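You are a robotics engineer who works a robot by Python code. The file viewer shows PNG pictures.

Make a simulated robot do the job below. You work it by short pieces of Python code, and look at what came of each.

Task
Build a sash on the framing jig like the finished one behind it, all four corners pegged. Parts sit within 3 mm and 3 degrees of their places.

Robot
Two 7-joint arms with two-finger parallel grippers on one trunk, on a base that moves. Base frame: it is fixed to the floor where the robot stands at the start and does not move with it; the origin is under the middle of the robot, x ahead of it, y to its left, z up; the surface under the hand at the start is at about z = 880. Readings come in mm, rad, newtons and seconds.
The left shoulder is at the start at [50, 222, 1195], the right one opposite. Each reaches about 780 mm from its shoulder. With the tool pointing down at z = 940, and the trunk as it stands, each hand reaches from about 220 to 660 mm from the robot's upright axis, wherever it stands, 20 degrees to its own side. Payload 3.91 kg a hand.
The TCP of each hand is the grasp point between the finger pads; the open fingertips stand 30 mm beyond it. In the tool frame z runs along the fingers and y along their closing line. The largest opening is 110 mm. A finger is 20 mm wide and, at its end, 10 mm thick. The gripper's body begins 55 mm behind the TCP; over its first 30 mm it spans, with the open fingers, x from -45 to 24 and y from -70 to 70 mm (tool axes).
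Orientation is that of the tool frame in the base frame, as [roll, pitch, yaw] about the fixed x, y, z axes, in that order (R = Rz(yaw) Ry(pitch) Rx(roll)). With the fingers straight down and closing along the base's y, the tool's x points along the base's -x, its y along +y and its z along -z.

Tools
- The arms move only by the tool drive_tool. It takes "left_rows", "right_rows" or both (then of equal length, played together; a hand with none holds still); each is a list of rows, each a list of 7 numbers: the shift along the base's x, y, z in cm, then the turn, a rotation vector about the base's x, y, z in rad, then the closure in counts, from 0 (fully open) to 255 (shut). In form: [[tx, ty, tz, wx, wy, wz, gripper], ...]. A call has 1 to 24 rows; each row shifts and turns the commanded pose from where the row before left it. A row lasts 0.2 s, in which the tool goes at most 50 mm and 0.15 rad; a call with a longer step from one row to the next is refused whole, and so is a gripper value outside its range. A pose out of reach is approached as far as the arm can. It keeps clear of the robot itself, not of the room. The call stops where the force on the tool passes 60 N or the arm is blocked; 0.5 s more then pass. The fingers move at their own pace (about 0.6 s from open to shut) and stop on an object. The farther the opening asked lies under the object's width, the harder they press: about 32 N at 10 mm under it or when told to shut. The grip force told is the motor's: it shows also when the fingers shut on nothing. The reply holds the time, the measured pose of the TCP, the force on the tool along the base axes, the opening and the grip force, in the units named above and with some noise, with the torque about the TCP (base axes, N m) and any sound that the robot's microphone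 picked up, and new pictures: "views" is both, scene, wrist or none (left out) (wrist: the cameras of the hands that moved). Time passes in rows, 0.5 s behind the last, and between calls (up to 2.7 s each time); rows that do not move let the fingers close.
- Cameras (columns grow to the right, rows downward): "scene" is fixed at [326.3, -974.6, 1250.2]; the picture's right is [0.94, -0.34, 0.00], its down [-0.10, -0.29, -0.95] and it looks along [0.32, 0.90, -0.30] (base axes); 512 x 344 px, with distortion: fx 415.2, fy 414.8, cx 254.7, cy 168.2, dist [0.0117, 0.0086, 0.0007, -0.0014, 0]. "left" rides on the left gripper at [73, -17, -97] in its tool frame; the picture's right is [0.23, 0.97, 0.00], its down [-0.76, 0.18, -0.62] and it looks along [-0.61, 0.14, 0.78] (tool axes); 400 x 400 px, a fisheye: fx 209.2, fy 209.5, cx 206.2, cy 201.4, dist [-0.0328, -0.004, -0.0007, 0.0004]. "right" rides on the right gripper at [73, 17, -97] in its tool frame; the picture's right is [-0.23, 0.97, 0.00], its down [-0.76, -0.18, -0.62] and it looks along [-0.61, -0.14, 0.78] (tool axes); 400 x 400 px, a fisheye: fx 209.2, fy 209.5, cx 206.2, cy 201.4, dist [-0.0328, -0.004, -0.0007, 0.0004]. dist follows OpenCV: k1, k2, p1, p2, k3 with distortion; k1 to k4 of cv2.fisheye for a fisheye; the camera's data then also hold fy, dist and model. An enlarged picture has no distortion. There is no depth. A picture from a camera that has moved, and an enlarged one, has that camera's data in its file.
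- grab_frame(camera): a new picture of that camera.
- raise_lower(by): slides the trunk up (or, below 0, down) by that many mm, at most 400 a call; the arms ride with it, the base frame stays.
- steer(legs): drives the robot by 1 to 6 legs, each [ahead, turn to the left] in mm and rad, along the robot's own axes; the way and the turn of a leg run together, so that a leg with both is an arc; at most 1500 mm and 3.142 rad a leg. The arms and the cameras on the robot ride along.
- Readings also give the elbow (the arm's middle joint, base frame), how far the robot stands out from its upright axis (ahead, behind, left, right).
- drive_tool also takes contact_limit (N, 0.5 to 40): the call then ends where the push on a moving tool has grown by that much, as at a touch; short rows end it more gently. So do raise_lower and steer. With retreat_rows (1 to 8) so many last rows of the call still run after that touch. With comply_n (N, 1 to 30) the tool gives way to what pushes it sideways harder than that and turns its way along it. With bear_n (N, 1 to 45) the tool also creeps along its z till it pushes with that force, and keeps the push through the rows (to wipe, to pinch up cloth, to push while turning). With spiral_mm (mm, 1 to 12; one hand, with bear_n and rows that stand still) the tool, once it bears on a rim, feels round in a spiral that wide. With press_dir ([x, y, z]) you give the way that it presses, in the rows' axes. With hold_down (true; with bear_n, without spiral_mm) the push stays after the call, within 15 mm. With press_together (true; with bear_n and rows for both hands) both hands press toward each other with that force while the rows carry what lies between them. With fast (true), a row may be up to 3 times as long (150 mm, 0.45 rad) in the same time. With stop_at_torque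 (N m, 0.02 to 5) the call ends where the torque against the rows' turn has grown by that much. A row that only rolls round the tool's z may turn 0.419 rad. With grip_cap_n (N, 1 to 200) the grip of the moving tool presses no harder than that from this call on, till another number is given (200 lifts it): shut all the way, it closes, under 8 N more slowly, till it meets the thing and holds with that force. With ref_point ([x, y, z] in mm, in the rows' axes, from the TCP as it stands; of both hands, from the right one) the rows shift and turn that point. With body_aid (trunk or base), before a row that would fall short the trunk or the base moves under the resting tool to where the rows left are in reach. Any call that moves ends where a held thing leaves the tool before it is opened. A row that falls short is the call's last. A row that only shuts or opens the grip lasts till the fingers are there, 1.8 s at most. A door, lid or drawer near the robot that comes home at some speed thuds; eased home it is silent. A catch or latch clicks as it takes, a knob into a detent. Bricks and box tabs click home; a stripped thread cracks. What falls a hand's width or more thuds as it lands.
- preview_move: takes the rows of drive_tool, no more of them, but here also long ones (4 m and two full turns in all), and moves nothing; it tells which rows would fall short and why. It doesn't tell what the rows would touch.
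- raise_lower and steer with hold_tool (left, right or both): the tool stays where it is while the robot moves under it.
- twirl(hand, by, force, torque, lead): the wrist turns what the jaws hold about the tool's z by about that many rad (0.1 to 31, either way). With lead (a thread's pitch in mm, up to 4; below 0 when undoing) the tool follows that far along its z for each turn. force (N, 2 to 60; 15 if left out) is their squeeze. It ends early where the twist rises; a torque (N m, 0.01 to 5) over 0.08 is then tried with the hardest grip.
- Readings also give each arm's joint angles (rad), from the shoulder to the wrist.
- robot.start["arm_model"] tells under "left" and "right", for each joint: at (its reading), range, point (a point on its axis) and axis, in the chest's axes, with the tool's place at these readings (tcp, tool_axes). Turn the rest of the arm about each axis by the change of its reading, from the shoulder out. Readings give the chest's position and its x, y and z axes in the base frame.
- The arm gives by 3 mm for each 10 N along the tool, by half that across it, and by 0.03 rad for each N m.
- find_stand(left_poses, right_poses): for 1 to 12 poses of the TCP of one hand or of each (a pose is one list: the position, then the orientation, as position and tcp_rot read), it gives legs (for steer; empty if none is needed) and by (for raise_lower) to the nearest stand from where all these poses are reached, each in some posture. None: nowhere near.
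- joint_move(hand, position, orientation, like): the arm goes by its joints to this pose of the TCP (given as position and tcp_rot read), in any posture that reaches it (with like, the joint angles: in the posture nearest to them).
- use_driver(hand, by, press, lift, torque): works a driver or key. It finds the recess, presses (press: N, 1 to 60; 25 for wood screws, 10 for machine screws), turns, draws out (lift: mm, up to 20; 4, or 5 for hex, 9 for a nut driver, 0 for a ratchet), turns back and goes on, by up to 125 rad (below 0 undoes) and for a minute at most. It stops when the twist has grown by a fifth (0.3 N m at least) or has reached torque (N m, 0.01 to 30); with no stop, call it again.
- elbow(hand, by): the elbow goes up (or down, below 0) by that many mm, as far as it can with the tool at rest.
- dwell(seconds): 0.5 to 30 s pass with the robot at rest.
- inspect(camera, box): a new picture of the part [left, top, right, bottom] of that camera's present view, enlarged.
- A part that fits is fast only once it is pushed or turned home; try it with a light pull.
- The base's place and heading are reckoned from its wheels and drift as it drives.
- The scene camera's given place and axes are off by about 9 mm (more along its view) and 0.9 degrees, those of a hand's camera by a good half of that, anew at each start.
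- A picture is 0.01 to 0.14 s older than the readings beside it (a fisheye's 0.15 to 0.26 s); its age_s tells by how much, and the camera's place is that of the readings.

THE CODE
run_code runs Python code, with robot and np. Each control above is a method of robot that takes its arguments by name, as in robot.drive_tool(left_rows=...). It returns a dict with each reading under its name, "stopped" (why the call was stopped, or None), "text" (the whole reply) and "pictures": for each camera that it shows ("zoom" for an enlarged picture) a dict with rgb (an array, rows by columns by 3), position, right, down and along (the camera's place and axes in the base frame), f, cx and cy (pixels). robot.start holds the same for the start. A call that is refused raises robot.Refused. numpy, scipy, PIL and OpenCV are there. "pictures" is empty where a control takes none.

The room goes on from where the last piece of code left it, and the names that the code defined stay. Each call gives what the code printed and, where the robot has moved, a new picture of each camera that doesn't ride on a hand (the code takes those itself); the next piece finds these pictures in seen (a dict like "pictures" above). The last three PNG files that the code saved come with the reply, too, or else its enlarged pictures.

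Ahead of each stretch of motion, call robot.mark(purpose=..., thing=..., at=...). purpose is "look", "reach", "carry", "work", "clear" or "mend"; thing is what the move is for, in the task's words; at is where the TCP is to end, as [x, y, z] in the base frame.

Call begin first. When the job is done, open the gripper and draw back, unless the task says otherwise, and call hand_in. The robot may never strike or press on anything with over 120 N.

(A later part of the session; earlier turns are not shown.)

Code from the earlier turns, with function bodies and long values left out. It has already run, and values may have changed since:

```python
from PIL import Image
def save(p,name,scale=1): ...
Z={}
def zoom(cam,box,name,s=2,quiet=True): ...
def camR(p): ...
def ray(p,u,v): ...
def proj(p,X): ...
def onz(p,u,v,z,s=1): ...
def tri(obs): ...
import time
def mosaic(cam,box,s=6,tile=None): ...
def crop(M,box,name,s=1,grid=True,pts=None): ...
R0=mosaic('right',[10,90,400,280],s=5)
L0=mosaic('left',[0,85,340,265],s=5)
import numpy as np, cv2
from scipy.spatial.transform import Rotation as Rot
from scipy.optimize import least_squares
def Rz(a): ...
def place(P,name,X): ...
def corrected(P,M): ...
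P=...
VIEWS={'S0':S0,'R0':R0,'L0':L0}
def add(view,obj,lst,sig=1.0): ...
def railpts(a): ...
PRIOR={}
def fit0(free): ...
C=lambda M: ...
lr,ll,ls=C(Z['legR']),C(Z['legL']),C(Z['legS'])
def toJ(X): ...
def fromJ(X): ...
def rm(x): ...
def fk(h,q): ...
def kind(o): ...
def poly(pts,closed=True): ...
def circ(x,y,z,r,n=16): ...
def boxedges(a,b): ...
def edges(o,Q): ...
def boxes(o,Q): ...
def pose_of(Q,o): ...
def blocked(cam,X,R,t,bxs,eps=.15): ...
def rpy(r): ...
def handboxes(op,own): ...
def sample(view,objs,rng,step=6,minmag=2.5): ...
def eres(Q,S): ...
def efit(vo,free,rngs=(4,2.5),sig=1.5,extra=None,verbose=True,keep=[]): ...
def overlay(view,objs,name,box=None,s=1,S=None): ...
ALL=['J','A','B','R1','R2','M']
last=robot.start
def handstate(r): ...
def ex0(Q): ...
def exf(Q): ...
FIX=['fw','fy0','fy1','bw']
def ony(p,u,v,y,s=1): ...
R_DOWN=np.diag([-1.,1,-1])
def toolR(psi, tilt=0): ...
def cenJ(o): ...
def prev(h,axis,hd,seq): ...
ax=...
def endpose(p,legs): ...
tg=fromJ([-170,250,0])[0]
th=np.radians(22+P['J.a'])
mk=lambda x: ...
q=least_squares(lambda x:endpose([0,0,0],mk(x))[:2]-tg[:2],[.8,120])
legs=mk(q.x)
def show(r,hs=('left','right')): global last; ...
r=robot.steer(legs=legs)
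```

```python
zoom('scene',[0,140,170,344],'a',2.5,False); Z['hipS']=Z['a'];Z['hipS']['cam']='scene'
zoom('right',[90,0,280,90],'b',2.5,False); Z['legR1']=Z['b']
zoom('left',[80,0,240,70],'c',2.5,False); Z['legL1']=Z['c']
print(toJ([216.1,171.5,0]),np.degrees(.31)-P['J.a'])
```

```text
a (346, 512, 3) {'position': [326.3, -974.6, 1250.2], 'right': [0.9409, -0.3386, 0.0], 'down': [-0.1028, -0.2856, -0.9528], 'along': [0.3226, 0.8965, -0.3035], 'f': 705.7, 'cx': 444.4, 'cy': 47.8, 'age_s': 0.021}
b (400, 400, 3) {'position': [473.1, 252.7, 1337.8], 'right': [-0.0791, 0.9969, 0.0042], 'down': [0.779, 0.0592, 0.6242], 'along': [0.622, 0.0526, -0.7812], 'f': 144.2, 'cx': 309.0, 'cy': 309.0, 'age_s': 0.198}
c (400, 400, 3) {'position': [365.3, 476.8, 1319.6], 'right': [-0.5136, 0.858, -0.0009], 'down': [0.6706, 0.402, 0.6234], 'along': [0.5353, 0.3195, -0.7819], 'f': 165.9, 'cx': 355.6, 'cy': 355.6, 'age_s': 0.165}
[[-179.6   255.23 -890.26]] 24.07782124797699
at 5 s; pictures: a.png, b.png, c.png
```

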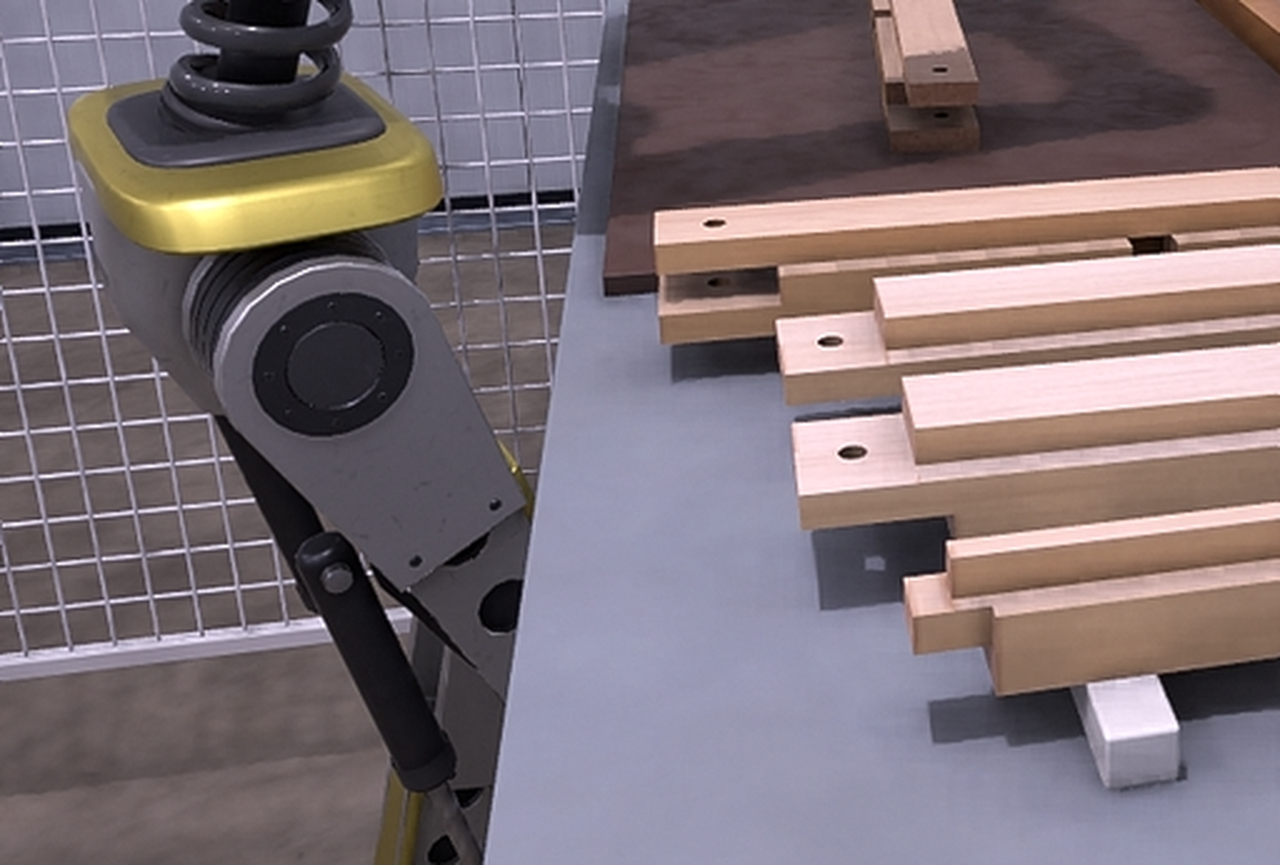

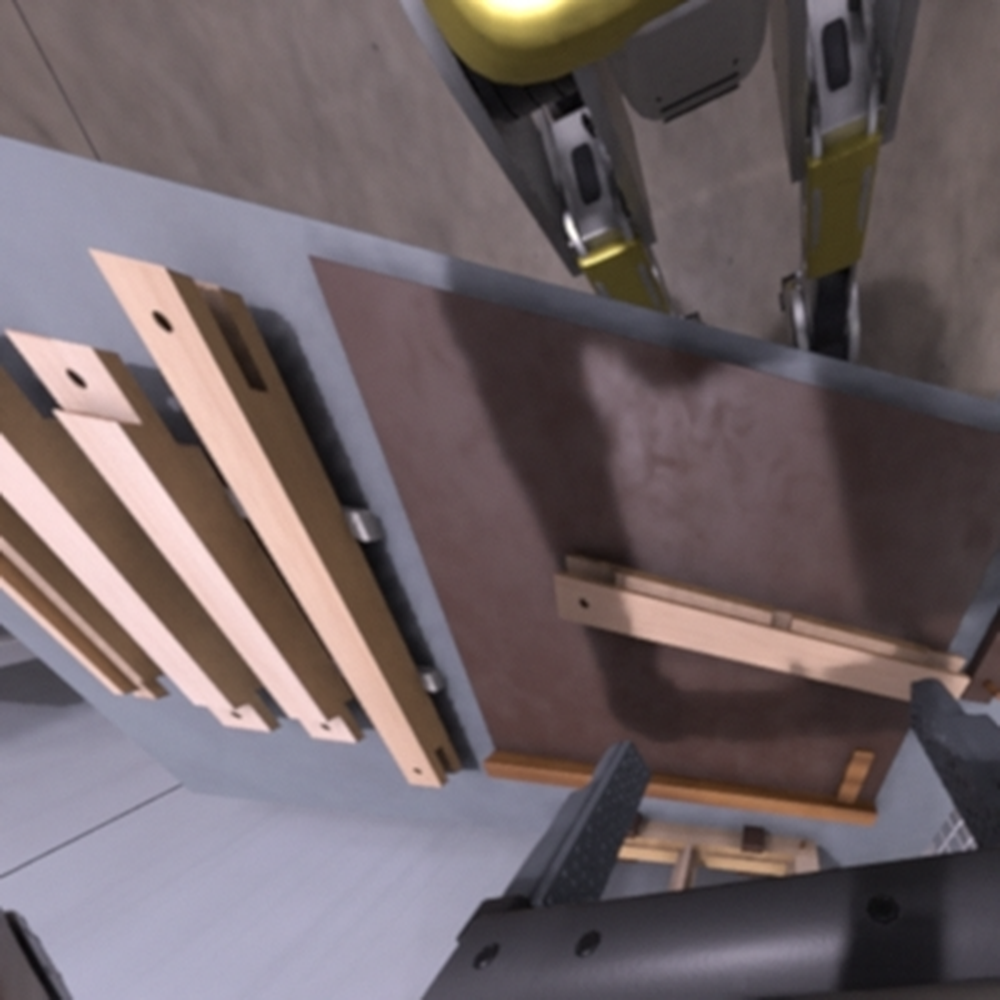

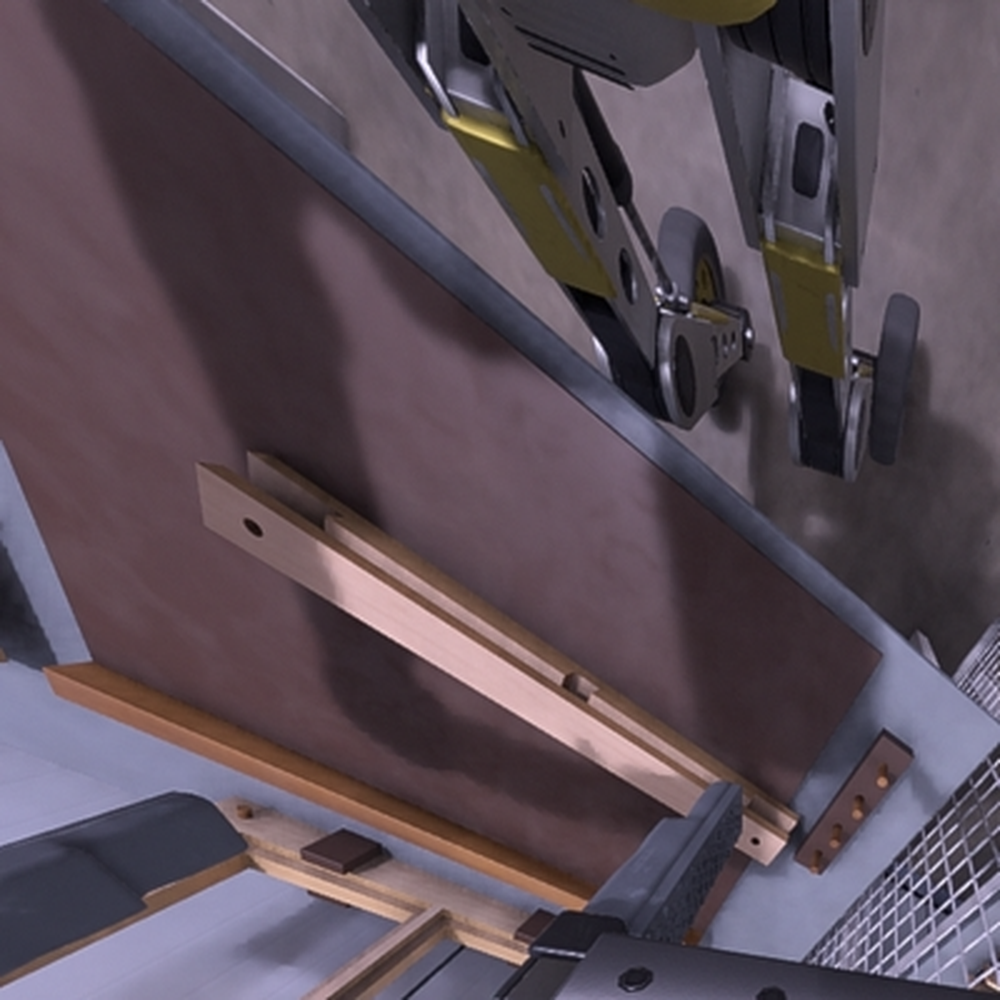

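```python
KNOWN=set(robot.start.keys())
def show(r,hs=('left','right')):
    global last; last=r
    print('t',r['time_s'],'stopped',r['stopped'],'base',r['robot x, y, heading'],'chest z',r['chest position'][2],[l for l in r['text'].split('\n') if l.split(':')[0] not in KNOWN])
    for h in hs: print(' ',h,r[h+'_position'],r[h+'_tcp_rot'],'F',r[h+'_ft_force'],'M',r[h+'_moment'],'op',r[h+'_opening'],r[h+'_finger_force'],'q',r[h+'_joint angles'],'elb',r[h+'_elbow'])
r1=last
r=robot.dwell(seconds=0.5); show(r); print(r['chest position'],r['chest axes'])
```

```text
t 5.7 stopped None base [216.3, 171.6, 0.309] chest z 1195.4 ['left_mean force: [0.36, -0.4, 0.11]', 'right_mean force: [-0.09, 0.39, -0.31]']
  left [428.6, 514.5, 1222.5] [-3.141, -0.001, -2.83] F [0.2, 0.7, -0.7] M [0.02, 0.03, 0.0] op 109.8 0.1 q [-0.093, 2.26, 0.6, 2.046, -0.757, 1.599, -2.405] elb [163.0, 622.1, 1387.8]
  right [548.5, 258.9, 1240.7] [3.14, 0.002, -2.833] F [-0.5, -1.0, -0.1] M [0.0, -0.02, -0.03] op 109.9 0.0 q [1.983, 0.269, -1.244, 1.655, -1.107, 1.937, -1.6] elb [602.8, 0.3, 1318.6]
[217.2, 172.8, 1195.4] [[0.9522, 0.3055, 0.0], [-0.3055, 0.9522, 0.0], [0.0, 0.0, 1.0]]
at 6 s; pictures: scene
```

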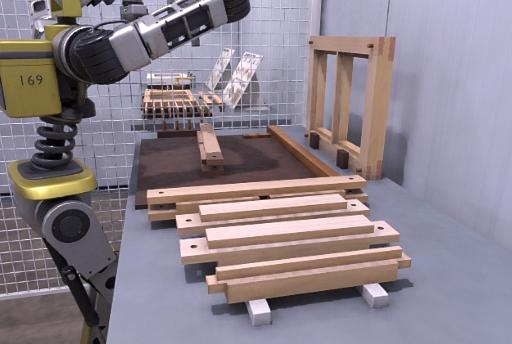

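```python
STAND='st1'
for k,s_ in [('x',15),('y',15),('a',2)]: P['st1.'+k]=0.;PRIOR['st1.'+k]=(0,s_)
def vkeys(v): return [v+'.%s%d'%(a,i) for a in 'rt' for i in range(3)]
def snap(view,cam,box=None,s=None):
    if s is None: s=6 if cam=='scene' else 5
    if box is None: box=[125,105,365,215] if cam=='scene' else [0,0,400,280]
    M=mosaic(cam,box,s=s,tile=None if cam=='scene' else (68,70)); M['view']=view; M['stand']=STAND; M['hands']=handstate(last); M['read']={k:v for k,v in last.items() if k!='pictures'}
    VIEWS[view]=M
    if cam!='scene':
        for k in vkeys(view): P[k]=0.;PRIOR[k]=(0,.1 if '.r' in k else .8)
    return M
t0=time.time()
snap('R1v','right');snap('L1v','left'); print(time.time()-t0)
for v in ['R0','L0']:
    VIEWS[v]['view']=v
    for k in vkeys(v): P[k]=0.;PRIOR[k]=(0,.1 if '.r' in k else .8)
S=efit({'R1v':ALL,'L1v':ALL},['st1.x','st1.y','st1.a'],rngs=(40,25,15,8,4))
overlay('R1v',ALL,'b.png',None,.7);overlay('L1v',ALL,'c.png',None,.7)
```

```text
60.36756706237793
R1v/J n353 0.70; R1v/A n262 0.17; R1v/B n136 0.79; R1v/R1 n117 1.25; R1v/R2 n71 1.58; L1v/J n179 2.14; L1v/A n254 2.40;
st1.x=4.11(0.05); st1.y=-9.08(0.08); st1.a=-0.69(0.01)
at 6 s; pictures: b.png, c.png
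```

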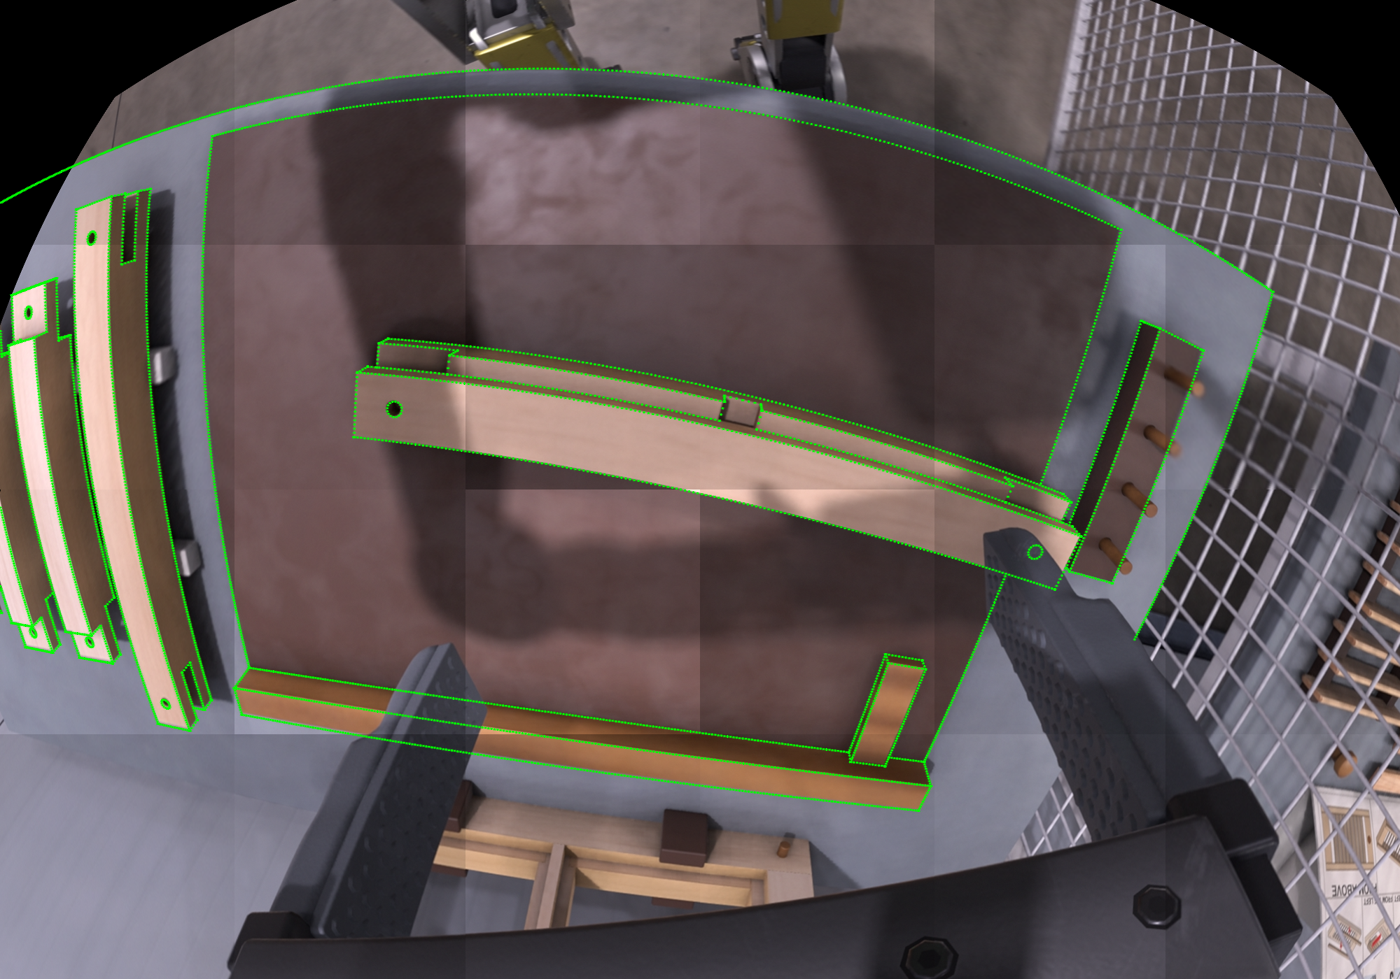

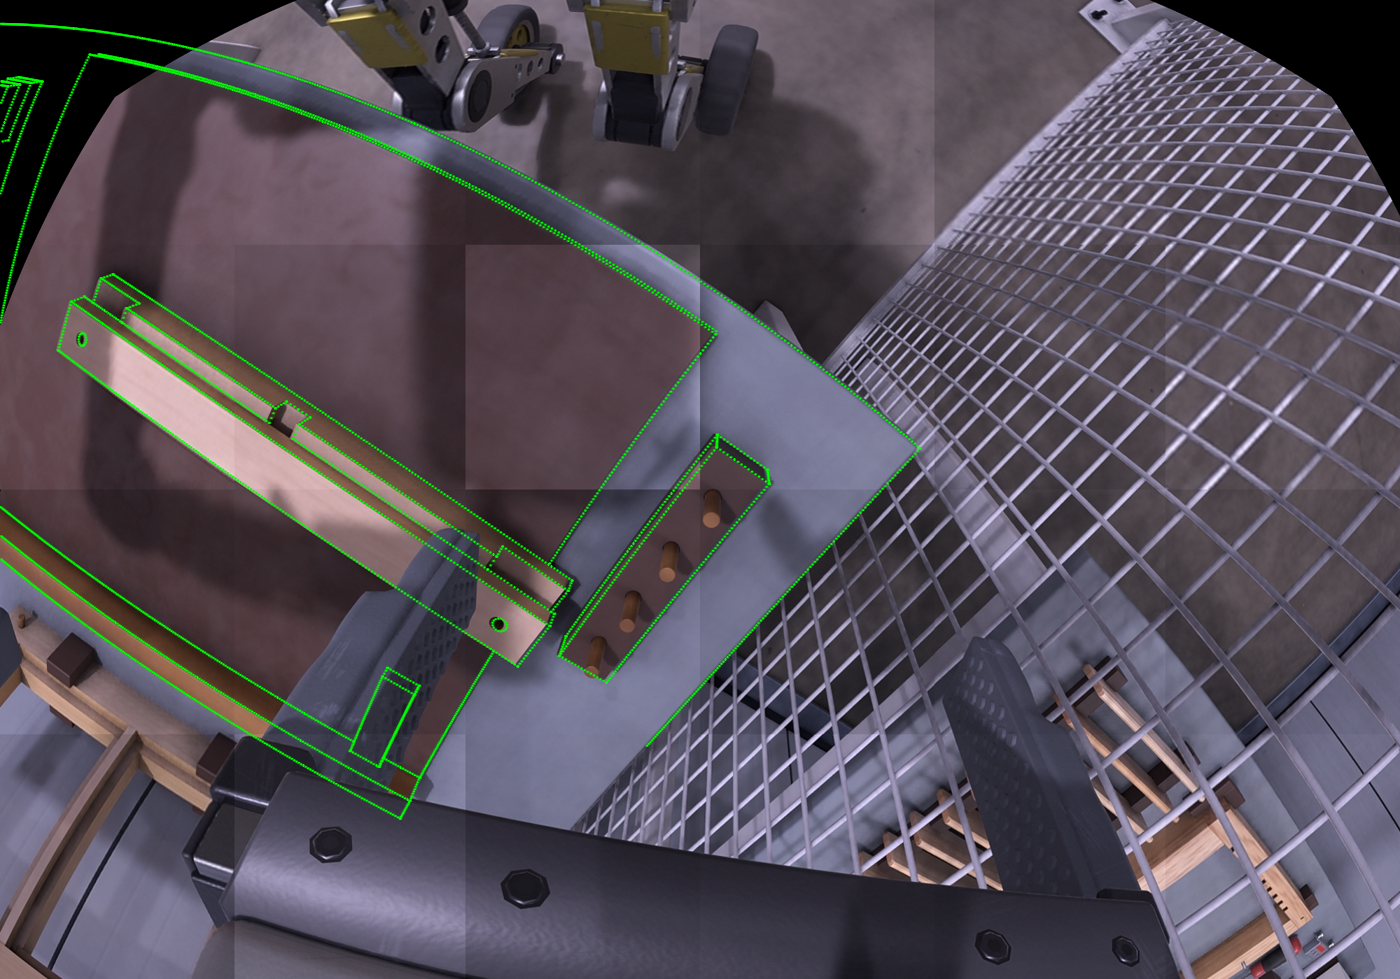

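```python
efit({'R1v':ALL,'L1v':ALL},['st1.x','st1.y','st1.a']+vkeys('R1v')+vkeys('L1v'),rngs=(8,4),verbose=False)
exall=lambda Q:np.concatenate([ex0(Q),exf(Q),[(Q['bw']-600)/.3]])
SS0=efit({v:ALL for v in VIEWS},[k for k in P if k not in FIX[:3]],rngs=(4,2.5),extra=exall)
print(exf(P)*3)
# frames: J (jig) <-> odometry frame of the present stand
def J2O():
    Q=Rz(np.radians(P[STAND+'.a'])); c0=np.array([600.,100,0]); t=np.array([P[STAND+'.x'],P[STAND+'.y'],0]); RJ,tJ=pose_of(P,'J')
    return Q.T@RJ, Q.T@(tJ-c0-t)+c0
def j2o(p,R=None):
    A,b=J2O(); return A@np.array(p,float)+b if R is None else (A@np.array(p,float)+b,A@R)
def o2j(p,R=None):
    A,b=J2O(); return A.T@(np.array(p,float)-b) if R is None else (A.T@(np.array(p,float)-b),A.T@R)
print('axis in J',o2j(last['chest position']))
def fkbase(h,r):
    p,R,pts=fk(h,r[h+'_joint angles']); Cx=np.array(r['chest axes']).T; return Cx@p+r['chest position'],Cx@R
for h in ['left','right']:
    for rr,M in [(robot.start,VIEWS[h[0].upper()+'0']),(last,VIEWS[h[0].upper()+'1v'])]:
        Rh=rpy(rr[h+'_tcp_rot']); print(h,'fk-read',fkbase(h,rr)[0]-rr[h+'_position'],'cam-read',M['position']-Rh@[73,17 if h=='right' else -17,-97]-rr[h+'_position'])
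```

```text
S0/J n308 0.31; S0/A n335 0.09; S0/B n290 0.11; S0/R1 n237 0.13; S0/R2 n249 0.19; S0/M n209 0.12; R0/J n251 0.20; R0/A n200 0.18; R0/B n176 0.26; R0/R1 n100 0.18; R0/R2 n90 0.11; R0/M n99 0.14; L0/J n161 0.30; L0/A n246 0.07; L0/B n122 0.34; L0/R1 n155 0.11; L0/R2 n57 0.31; R1v/J n346 0.26; R1v/A n263 0.12; R1v/B n136 0.31; R1v/R1 n129 0.28; R1v/R2 n72 0.25; L1v/J n251 0.16; L1v/A n258 0.13;
L=461.04(0.29); W=54.23(0.07); Wt=42.20(0.06); T=43.98(0.08); z1=14.41(0.12); z2=28.99(0.08); Ws=54.28(0.16); hu=27.12(0.10); hv=21.00(0.09); mw=11.18(0.18); Lr=360.46(0.26); rz1=14.72(0.11); rz2=28.76(0.09); Lb=302.16(0.30); Wb=34.41(0.24); Wbt=10.10(0.15); Wbn=22.14(0.32); zb=890.72(0.42); zr=898.70(0.43); tb=12.11(0.21); bw=600.14(0.26); fx=451.15(0.29); fh=29.29(0.20); sy=531.78(0.32); sx=350.65(0.36); sh=11.49(0.21); sw=29.05(0.31); A.x=640.42(0.46); A.y=255.92(0.48); A.a=79.93(0.08); B.x=619.29(0.51); B.y=-183.32(0.49); B.a=173.70(0.09); R1.x=608.11(0.63); R1.y=-282.94(0.52); R1.a=174.18(0.09); R2.x=597.67(0.75); R2.y=-382.58(0.55); R2.a=173.08(0.09); M.x=583.96(0.90); M.y=-504.07(0.60); M.a=174.00(0.09); J.x=366.43(0.40); J.y=-101.65(0.30); J.a=-6.29(0.08); scene.r0=-0.24(0.02); scene.t0=-0.33(1.49); scene.r1=-0.05(0.08); scene.t1=4.13(0.53); scene.r2=-0.55(0.03); scene.t2=12.08(0.81); left.r0=-0.05(0.08); left.t0=-0.16(0.72); left.r1=-0.29(0.09); left.t1=-1.57(0.70); left.r2=-0.36(0.09); left.t2=-11.58(0.76); right.r0=-0.24(0.08); right.t0=2.59(0.72); right.r1=-0.37(0.09); right.t1=-5.09(0.69); right.r2=-0.13(0.10); right.t2=1.17(0.72); hr=4.98(0.08); hr2=5.24(0.08); tx=-20.15(0.14); ty0=-549.70(0.72); ty1=749.38(0.44); hx0=54.71(0.18); hx1=245.16(0.40); hy0=640.66(0.32); hy1=680.74(0.36); hz=13.69(0.18); fgw=9.86(0.16); fgz=29.59(0.28); st1.x=3.36(1.02); st1.y=-7.51(0.95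); st1.a=-0.72(0.10); R1v.r0=-0.09(0.07); R1v.r1=-0.04(0.07); R1v.r2=-0.01(0.09); R1v.t0=-0.11(0.71); R1v.t1=0.07(0.71); R1v.t2=-0.09(0.58); L1v.r0=0.00(0.07); L1v.r1=0.03(0.08); L1v.r2=0.01(0.09); L1v.t0=0.12(0.71); L1v.t1=-0.10(0.71); L1v.t2=0.06(0.61); R0.r0=0.05(0.07); R0.r1=-0.00(0.07); R0.r2=-0.01(0.08); R0.t0=-0.15(0.70); R0.t1=0.16(0.69); R0.t2=-0.19(0.58); L0.r0=-0.06(0.07); L0.r1=-0.05(0.08); L0.r2=0.00(0.08); L0.t0=-0.41(0.70); L0.t1=0.04(0.69); L0.t2=0.16(0.60)
[ 6.48 -1.17  5.69  1.33 -2.79 -3.54 -2.51 -0.15 -2.17  2.51 -2.88  0.13 -0.27  0.48 -0.25  0.08]
axis in J [-173.85  254.19  304.68]
left fk-read [ 0.77 -1.01 -1.73] cam-read [ 0.68  0.06 -2.08]
left fk-read [0.76 1.   1.06] cam-read [0.8  0.88 0.02]
right fk-read [-0.03 -0.24 -0.04] cam-read [-0.03 -0.76  1.42]
right fk-read [-1.4   1.06 -0.09] cam-read [-0.65 -0.02  0.32]
at 6 s; pictures: none, as the robot has not moved
```

```python
from scipy.spatial.transform import Slerp
CAMT={'left':np.array([73,-17,-97.]),'right':np.array([73,17,-97.])}
CAMS={h:[rpy(rr[h+'_tcp_rot']).T@camR(M).T for rr,M in [(robot.start,VIEWS[h[0].upper()+'0']),(last,VIEWS[h[0].upper()+'1v'])]] for h in CAMT}
def meas(h,r=None):
    r=r or last; p=robot.grab_frame(camera=h)['pictures'][h]; R1=rpy(r[h+'_tcp_rot']); pf,Rf=fkbase(h,r)
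    CAMS[h].append(R1.T@camR(p).T); Rc=camR(p).T@Rot.from_matrix(CAMS[h]).mean().as_matrix().T
    R=Rot.from_matrix([R1,Rc]).mean().as_matrix()
    return (np.array(r[h+'_position'])+p['position']-R@CAMT[h])/2,R
CMD={h:meas(h) for h in CAMT}; GRIP={'left':0,'right':0}
cnt=lambda op: float(np.clip(255*(1-op/110),0,255))
def plan(h,wps,vmax=46,wmax=.14,rad=40,acc=3):
    # wps: (position in J, rotation in J or None, opening or None); corners are rounded, speed eases in and out
    ps=[CMD[h][0]];Rs=[CMD[h][1]];gs=[GRIP[h]]
    for p,R,op in wps:
        ps.append(j2o(p));Rs.append(Rs[-1] if R is None else j2o(p,R)[1]);gs.append(gs[-1] if op is None else cnt(op))
    ps=np.array(ps);n=len(ps);u=np.linspace(0,n-1,400*(n-1)+1)
    X=np.stack([np.interp(u,np.arange(n),ps[:,i]) for i in range(3)],1)
    for i in range(1,n-1):
        la,lb=np.linalg.norm(ps[i]-ps[i-1]),np.linalg.norm(ps[i+1]-ps[i])
        if min(la,lb)<1: continue
        r_=min(rad,la/2,lb/2); fa,fb=r_/la,r_/lb; m=(u>=i-fa)&(u<=i+fb)
        t=np.where(u[m]<i,.5*(u[m]-i+fa)/fa,.5+.5*(u[m]-i)/fb)[:,None]
        X[m]=(1-t)**2*(ps[i]+(ps[i-1]-ps[i])*fa)+2*t*(1-t)*ps[i]+t**2*(ps[i]+(ps[i+1]-ps[i])*fb)
    RR=Slerp(np.arange(n),Rot.from_matrix(Rs))(u); G=np.interp(u,np.arange(n),gs)
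    c=np.concatenate([[0],np.cumsum(np.maximum(np.linalg.norm(np.diff(X,axis=0),axis=1)/vmax,(RR[1:]*RR[:-1].inv()).magnitude()/wmax)+1e-9)])
    N=1
    while True:
        k=np.arange(N); v=np.minimum(1,np.minimum((k+1)/acc,(N-k)/acc))
        if v.sum()>=c[-1]: break
        N+=1
    ii=np.clip(np.searchsorted(c,np.concatenate([[0],np.cumsum(v)])/v.sum()*c[-1]),0,len(u)-1); ii[-1]=len(u)-1
    rows=[[float(x) for x in [*((X[b]-X[a])/10),*(RR[b]*RR[a].inv()).as_rotvec(),round(G[b])]] for a,b in zip(ii[:-1],ii[1:])]
    return rows,(ps[-1],Rs[-1]),round(gs[-1])
def state(h):
    p,R=o2j(*meas(h)); pc,Rc=o2j(*CMD[h]); A,_=J2O()
    F=np.array(last.get(h+'_mean force',last[h+'_ft_force']))
    print('  %s J pos'%h,p,'-cmd',p-pc,'rot err mrad',Rot.from_matrix(R@Rc.T).as_rotvec()*1e3,'F',A.T@F,'M',A.T@last[h+'_moment'],'op',last[h+'_opening'],last[h+'_finger_force'],'q',last[h+'_joint angles'],'elbow J',o2j(last[h+'_elbow']))
    return p,R
def go(h,wps,hold=0,dry=False,kw={},**pk):
    rows,end,g=plan(h,wps,**pk); rows+=[[0,0,0,0,0,0,g]]*hold
    if dry:
        q=rows if len(rows)<=24 else [[float(v) for v in [*np.sum([x[:3] for x in rows[i:i+2]],0),*np.sum([x[3:6] for x in rows[i:i+2]],0),rows[i][6]]] for i in range(0,len(rows),2)]
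        t=robot.preview_move(**{h+'_rows':q})['text']; print(len(rows),'rows:',t); return t.startswith('every')
    for i in range(0,len(rows),24):
        r=robot.drive_tool(**{h+'_rows':rows[i:i+24]},**kw); show(r,())
        if r['stopped']: break
    CMD[h]=end; GRIP[h]=g; state(h)
    if r['stopped']: CMD[h]=meas(h)
    return r
def grip(h,op,n=1,**kw):
    g=round(cnt(op)); r=robot.drive_tool(**{h+'_rows':[[0,0,0,0,0,0,g]]*n},**kw); GRIP[h]=g; show(r,()); state(h); return r
def mark(purpose,thing,pJ): robot.mark(purpose=purpose,thing=thing,at=[round(float(v),1) for v in j2o(pJ)])
def ptJ(o,X): return toJ(place(P,o,X))[0]
def yawJ(o): return P[o+'.a']-P['J.a']
gA=ptJ('A',[0,P['Wt']/2,0]); RA=toolR(yawJ('A')-180); print(gA,yawJ('A'))
w=[(gA+[0,0,130],RA,80),(gA+[0,0,88],RA,75)]
if go('right',w,dry=True):
    mark('reach','first stile',gA+[0,0,63]); go('right',w)
```

```text
[212.09 386.84   0.  ] 86.2178761774705
18 rows: every row is in reach
t 9.8 stopped None base [216.3, 171.6, 0.309] chest z 1195.7 ["right joints allow a turn about the tool's z of: [3.142, -3.142]"]
  right J pos [212.62 388.    86.69] -cmd [ 0.54  1.16 -1.31] rot err mrad [-3.87 -2.3   3.52] F [ 0.17 -0.69  0.5 ] M [-0.01  0.03  0.03] op 74.2 0.0 q [1.861, 0.281, -2.005, 1.745, -1.34, 1.19, 0.257] elbow J [245.32 122.7  378.38]
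at 10 s; pictures: scene
```

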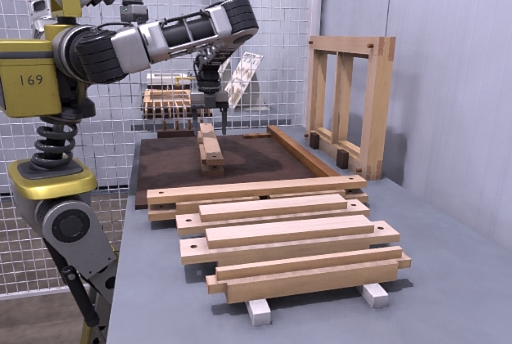

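```python
def tcpvis(view):
    # TCP pose in J as the hand camera's own fit gives it
    M=VIEWS[view]; h=M['cam']; Rc=camR(M).T@Rot.from_matrix(CAMS[h]).mean().as_matrix().T
    R=Rot.from_rotvec(np.radians([P[view+'.r%d'%i] for i in range(3)])).as_matrix()@Rc
    return o2j(M['position']+[P[view+'.t%d'%i] for i in range(3)]-R@CAMT[h],R)
snap('R2v','right',s=4); snap('S2','scene',[170,85,250,180])
S=efit({'R2v':ALL},vkeys('R2v'),rngs=(25,12,6,3))
p,R=tcpvis('R2v'); print(p,Rot.from_matrix(R@RA.T).as_rotvec()*1e3)
overlay('R2v',ALL,'b.png',None,.8)
def drawfing(view,h,p,R,op,name,box=None,s=2):
    M=VIEWS[view]; D=corrected(P,M); H,W=M['rgb'].shape[:2]; l,t,r,b=box or [0,0,W,H]
    im=np.array(Image.fromarray(M['rgb']).crop((l,t,r,b)).resize((int((r-l)*s),int((b-t)*s)),Image.BICUBIC))
    X=fromJ([p+R@[a,q*op/2,29.6] for a in (-10,10) for q in (-1,1)])
    for u,v in (proj(D,X)+.5-[l,t])*s-.5: cv2.circle(im,(int(round(u)),int(round(v))),2,(0,255,0),-1)
    Image.fromarray(im).save(name)
drawfing('S2','right',p,R,74.2,'a.png')
efit({'S2':['J','A']},['scene.r0','scene.r1'],rngs=(3,))
```

```text
R2v/J n25 0.32; R2v/A n89 0.27;
R2v.r0=-0.01(0.08); R2v.r1=-0.03(0.04); R2v.r2=-0.18(0.05); R2v.t0=2.44(0.16); R2v.t1=0.38(0.33); R2v.t2=-0.68(0.20)
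[214.85 389.03  86.62] [-3.67 -1.79  0.35]
S2/J n51 0.34; S2/A n286 0.12;
scene.r0=-0.25(0.00); scene.r1=-0.04(0.00)
at 10 s; pictures: b.png, a.png
```

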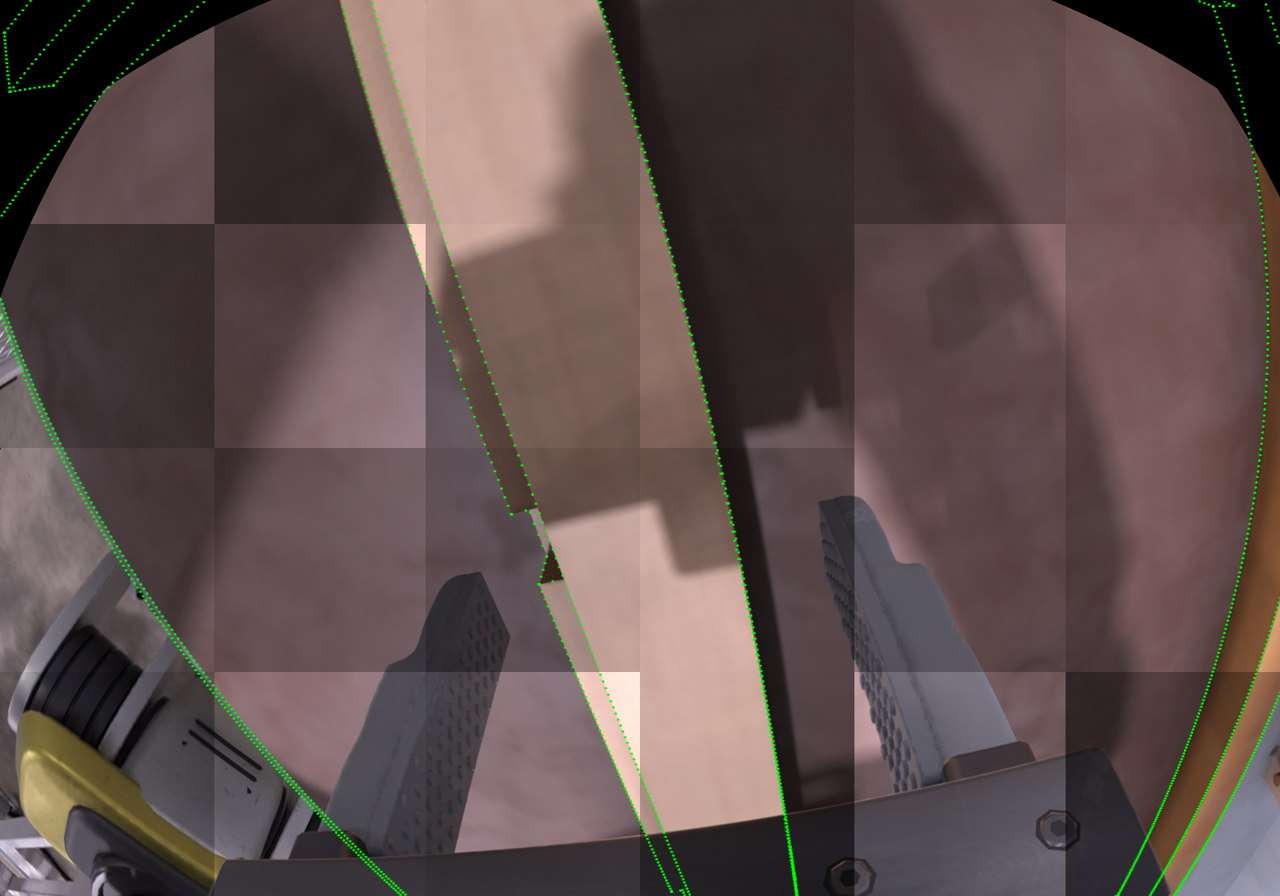

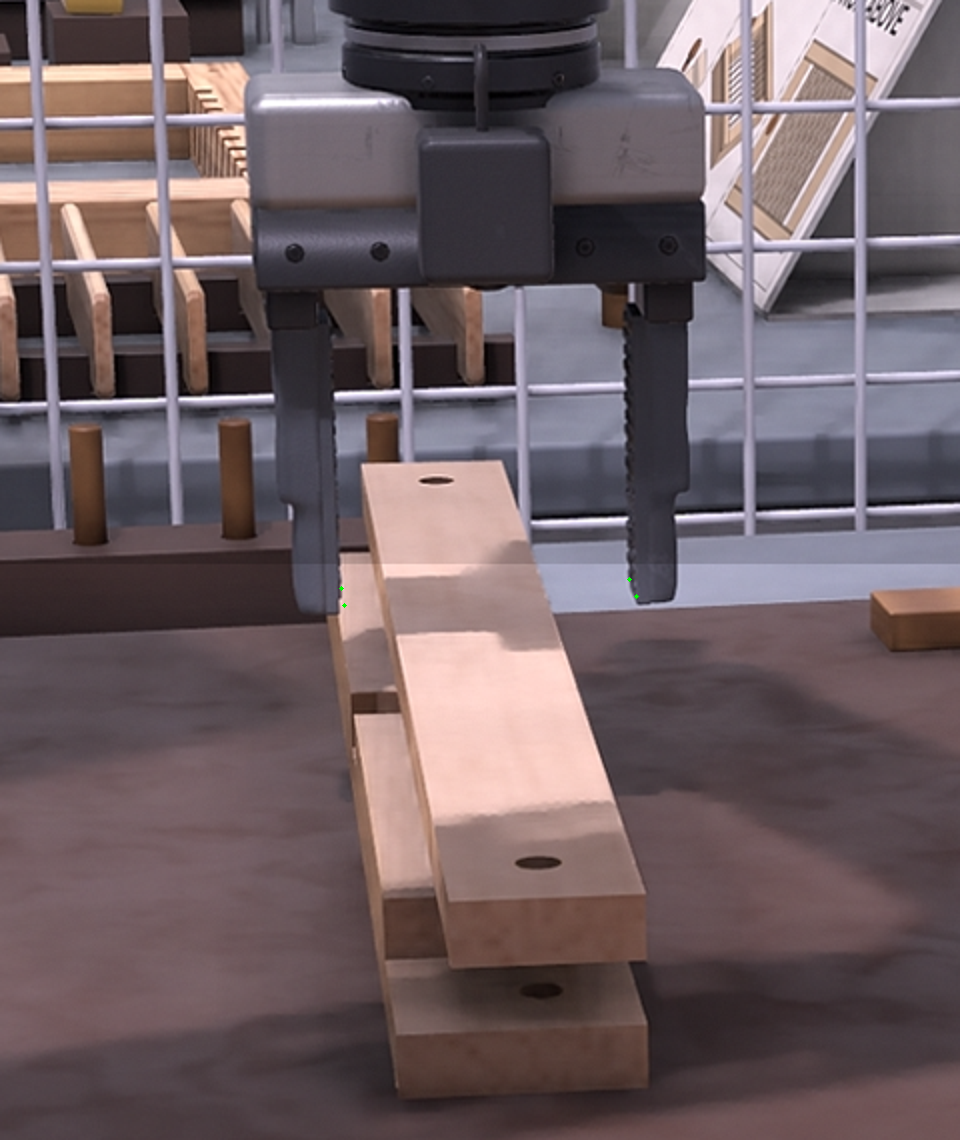

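```python
crop(VIEWS['S2'],[130,270,350,330],'a.png',5)
crop(VIEWS['R2v'],[540,590,1120,840],'b.png',2.2)
crop(VIEWS['R1v'],[560,720,1540,1060],'c.png',1.4)
for v,op in [('R2v',74.2),('R1v',109.9)]:
    p,R=tcpvis(v); print(v,proj(corrected(P,VIEWS[v]),fromJ([p+R@[a,q*op/2,30] for q in (-1,1) for a in (10,-10)])))
p,R=tcpvis('R2v');print(proj(corrected(P,VIEWS['S2']),fromJ([p+R@[a,q*74.2/2,30] for q in (-1,1) for a in (10,-10)])))
```

```text
R2v [[ 601.14  711.01]
 [ 639.91  797.19]
 [1020.61  624.91]
 [1032.19  723.45]]
R1v [[ 645.82  914.85]
 [ 698.42 1016.85]
 [1402.61  760.46]
 [1408.2   883.66]]
[[170.31 294.02]
 [171.78 302.79]
 [313.98 289.64]
 [317.54 298.26]]
at 10 s; pictures: a.png, b.png, c.png
```

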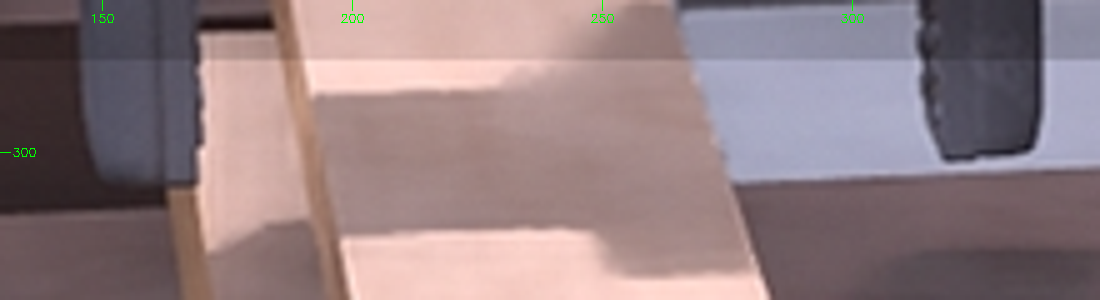

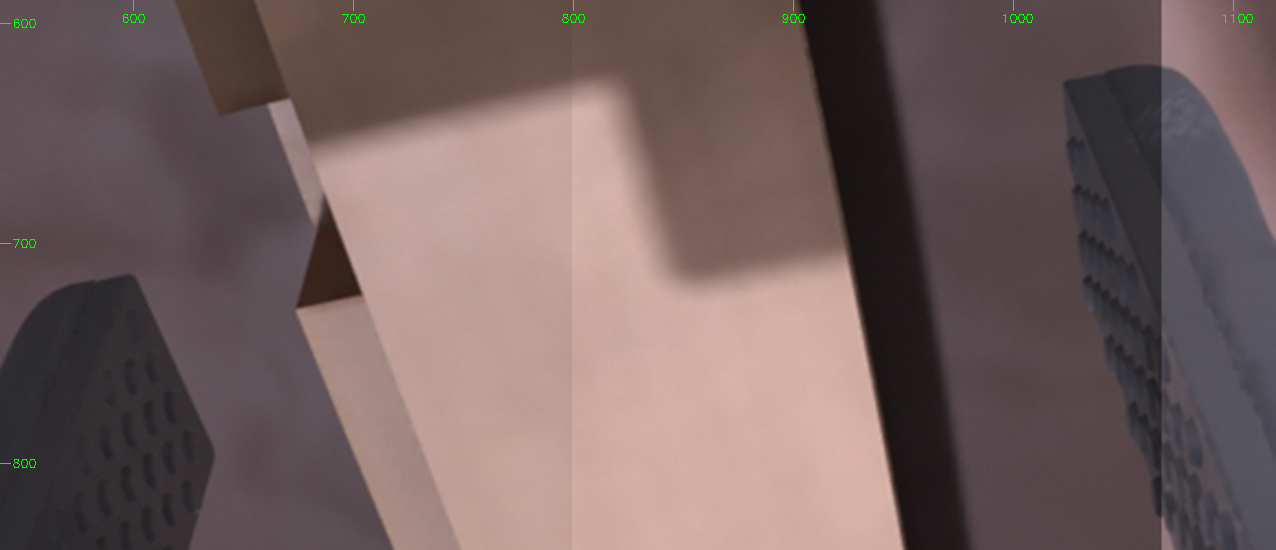

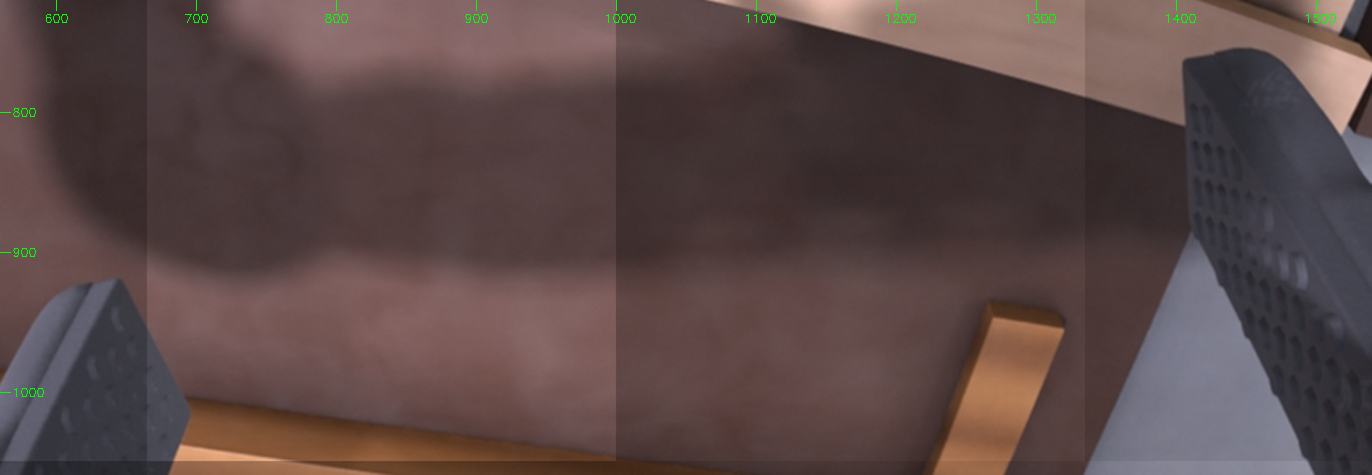

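```python
P['fgy']=1.;PRIOR['fgy']=(1,.5)
def tcpw(Q,view):
    M=VIEWS[view]; h=M['cam']
    if 'Rt' not in M: M['Rt']=camR(M).T@Rot.from_matrix(CAMS[h]).mean().as_matrix().T
    R=Rot.from_rotvec(np.radians([Q[view+'.r%d'%i] for i in range(3)])).as_matrix()@M['Rt']
    p=M['position']+[Q[view+'.t%d'%i] for i in range(3)]-R@CAMT[h]; st=M.get('stand')
    if st:
        A=Rz(np.radians(Q[st+'.a'])); c0=np.array([600.,100,0]); R=A@R; p=A@(p-c0)+c0+[Q[st+'.x'],Q[st+'.y'],0]
    return p,R
FOBS=[('L0','L0',109.8,[((1,-1),(685,338)),((-1,-1),(679,447)),((1,1),(1393,487)),((-1,1),(1346,578))],2),
('R0','R0',109.9,[((1,1),(1355,313)),((-1,1),(1361,437)),((1,-1),(594,469)),((-1,-1),(646,565))],2),
('R2v','R2v',74.2,[((1,-1),(600,714)),((-1,-1),(637,795)),((1,1),(1023,626))],2),
('R2v','S2',74.2,[((-1,-1),(168.5,306.7)),((-1,1),(318.5,302))],.5)]
def exf(Q):
    r=[]
    for hv_,cv_,op,l,sg in FOBS:
        p,R=tcpw(Q,hv_); r.append((proj(corrected(Q,VIEWS[cv_]),[p+R@[a*Q['fgw'],b*(op/2+Q['fgy']),Q['fgz']] for (a,b),_ in l])-[u for _,u in l]).ravel()/sg)
    return np.concatenate(r)
PRIOR['fgz']=(30,.1)
SS0=efit({v:ALL for v in VIEWS},[k for k in P if k not in FIX[:3]],rngs=(3,2.5),extra=exall)
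print(exf(P),ex0(P))
p,R=tcpvis('R2v'); print('vis',p,Rot.from_matrix(R@RA.T).as_rotvec()*1e3); state('right'); print(ptJ('A',[0,P['Wt']/2,0]))
```

```text
S0/J n307 0.29; S0/A n336 0.15; S0/B n290 0.11; S0/R1 n237 0.13; S0/R2 n246 0.18; S0/M n209 0.13; R0/J n251 0.19; R0/A n200 0.19; R0/B n176 0.18; R0/R1 n100 0.20; R0/R2 n90 0.10; R0/M n99 0.12; L0/J n161 0.24; L0/A n247 0.06; L0/B n119 0.18; L0/R1 n155 0.08; L0/R2 n53 0.07; R1v/J n346 0.28; R1v/A n263 0.13; R1v/B n136 0.34; R1v/R1 n126 0.27; R1v/R2 n72 0.21; L1v/J n251 0.16; L1v/A n258 0.13; R2v/J n26 0.30; R2v/A n89 0.23; S2/J n48 0.30; S2/A n290 0.13;
L=460.82(0.28); W=54.19(0.06); Wt=42.17(0.06); T=44.01(0.08); z1=14.46(0.11); z2=29.03(0.07); Ws=54.27(0.16); hu=27.10(0.10); hv=20.99(0.09); mw=11.19(0.14); Lr=360.24(0.25); rz1=14.77(0.11); rz2=28.80(0.09); Lb=301.99(0.29); Wb=34.25(0.24); Wbt=10.07(0.15); Wbn=22.07(0.32); zb=892.08(0.37); zr=900.03(0.39); tb=12.12(0.21); bw=600.04(0.25); fx=450.97(0.28); fh=29.30(0.19); sy=531.65(0.31); sx=350.48(0.31); sh=11.51(0.19); sw=29.03(0.31); A.x=639.71(0.55); A.y=256.67(0.81); A.a=79.95(0.09); B.x=618.81(0.57); B.y=-182.51(0.81); B.a=173.74(0.10); R1.x=607.67(0.68); R1.y=-282.08(0.83); R1.a=174.22(0.10); R2.x=597.27(0.81); R2.y=-381.67(0.84); R2.a=173.12(0.10); M.x=583.63(0.98); M.y=-503.11(0.86); M.a=174.04(0.10); J.x=365.99(0.48); J.y=-100.99(0.65); J.a=-6.27(0.09); scene.r0=-0.24(0.01); scene.t0=-0.75(1.59); scene.r1=-0.07(0.09); scene.t1=2.73(0.51); scene.r2=-0.57(0.03); scene.t2=12.80(1.01); left.r0=-0.03(0.08); left.t0=-0.13(0.29); left.r1=-0.20(0.09); left.t1=-2.06(0.27); left.r2=-0.41(0.08); left.t2=-12.82(0.47); right.r0=-0.28(0.07); right.t0=2.78(0.22); right.r1=-0.37(0.07); right.t1=-5.18(0.23); right.r2=-0.17(0.08); right.t2=-0.79(0.27); hr=4.98(0.07); hr2=5.23(0.08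); tx=-20.11(0.15); ty0=-549.68(0.70); ty1=749.19(0.42); hx0=54.76(0.18); hx1=245.09(0.40); hy0=640.53(0.31); hy1=680.59(0.35); hz=13.74(0.17); fgw=9.83(0.11); fgz=30.00(0.10); st1.x=3.67(0.78); st1.y=-7.08(0.91); st1.a=-0.82(0.09); R1v.r0=-0.07(0.06); R1v.r1=-0.01(0.07); R1v.r2=0.08(0.07); R1v.t0=0.02(0.54); R1v.t1=0.04(0.54); R1v.t2=-0.32(0.37); L1v.r0=-0.02(0.07); L1v.r1=0.01(0.07); L1v.r2=0.03(0.08); L1v.t0=-0.36(0.58); L1v.t1=0.17(0.58); L1v.t2=0.65(0.50); R0.r0=0.07(0.06); R0.r1=-0.02(0.07); R0.r2=-0.01(0.08); R0.t0=0.28(0.50); R0.t1=0.47(0.62); R0.t2=-0.57(0.42); L0.r0=-0.02(0.07); L0.r1=-0.06(0.07); L0.r2=-0.01(0.08); L0.t0=-0.02(0.55); L0.t1=-0.55(0.62); L0.t2=1.13(0.48); R2v.r0=-0.02(0.08); R2v.r1=-0.04(0.06); R2v.r2=-0.10(0.07); R2v.t0=0.35(0.53); R2v.t1=-0.24(0.56); R2v.t2=-0.96(0.37); fgy=1.10(0.11)
[ 0.68 -0.28  0.42  0.39 -0.68 -0.81 -0.38  0.3  -0.26  0.39 -0.68 -1.88 -0.1  -0.46 -0.55  0.92 -0.99  0.03 -0.61  1.22  0.26  0.61  0.7  -0.15  1.12 -0.14] [ 0.15  0.86  0.18 -0.92]
vis [214.2  387.94  84.98] [-3.76 -2.01 -0.56]
  right J pos [213.89 387.76  85.34] -cmd [ 0.55  1.16 -1.31] rot err mrad [-3.95 -2.49  3.53] F [ 0.17 -0.69  0.5 ] M [-0.01  0.03  0.03] op 74.2 0.0 q [1.861, 0.281, -2.005, 1.745, -1.34, 1.19, 0.257] elbow J [245.98 122.39 377.02]
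[212.01 386.79   0.  ]
at 10 s; pictures: none, as the robot has not moved
```

```python
def corr(h,pt,Rt,pm,Rm):
    pc,Rc=o2j(*CMD[h]); return pc+np.array(pt)-pm, Rt@Rm.T@Rc
gA=ptJ('A',[0,P['Wt']/2,0])
pc,Rc=corr('right',gA+[0,0,62.5],RA,p,R)
mark('reach','first stile',gA+[0,0,62.5])
go('right',[(pc,Rc,62)],vmax=30)
grip('right',0)
```

```text
t 10.9 stopped None base [216.3, 171.6, 0.309] chest z 1195.7 ["right joints allow a turn about the tool's z of: [2.967, -3.316]"]
  right J pos [210.21 385.99  62.25] -cmd [-0.93  0.54 -1.91] rot err mrad [4.09 3.2  4.24] F [0.27 0.33 0.5 ] M [0.02 0.   0.01] op 62.0 0.0 q [1.82, 0.283, -2.03, 1.754, -1.386, 1.145, 0.274] elbow J [246.34 118.61 361.82]
t 11.9 stopped None base [216.3, 171.6, 0.309] chest z 1195.7 ['left_mean force: [0.37, 0.37, -0.11]', 'right_mean force: [1.23, -0.58, 0.75]', "right joints allow a turn about the tool's z of: [2.967, -3.316]"]
  right J pos [210.42 385.87  61.74] -cmd [-0.72  0.42 -2.42] rot err mrad [ 3.75 -3.38  3.63] F [ 1.28 -0.46  0.75] M [ 0.01  0.03 -0.04] op 41.4 32.1 q [1.824, 0.279, -2.032, 1.759, -1.391, 1.145, 0.284] elbow J [247.35 120.61 368.42]
at 12 s; pictures: scene
```

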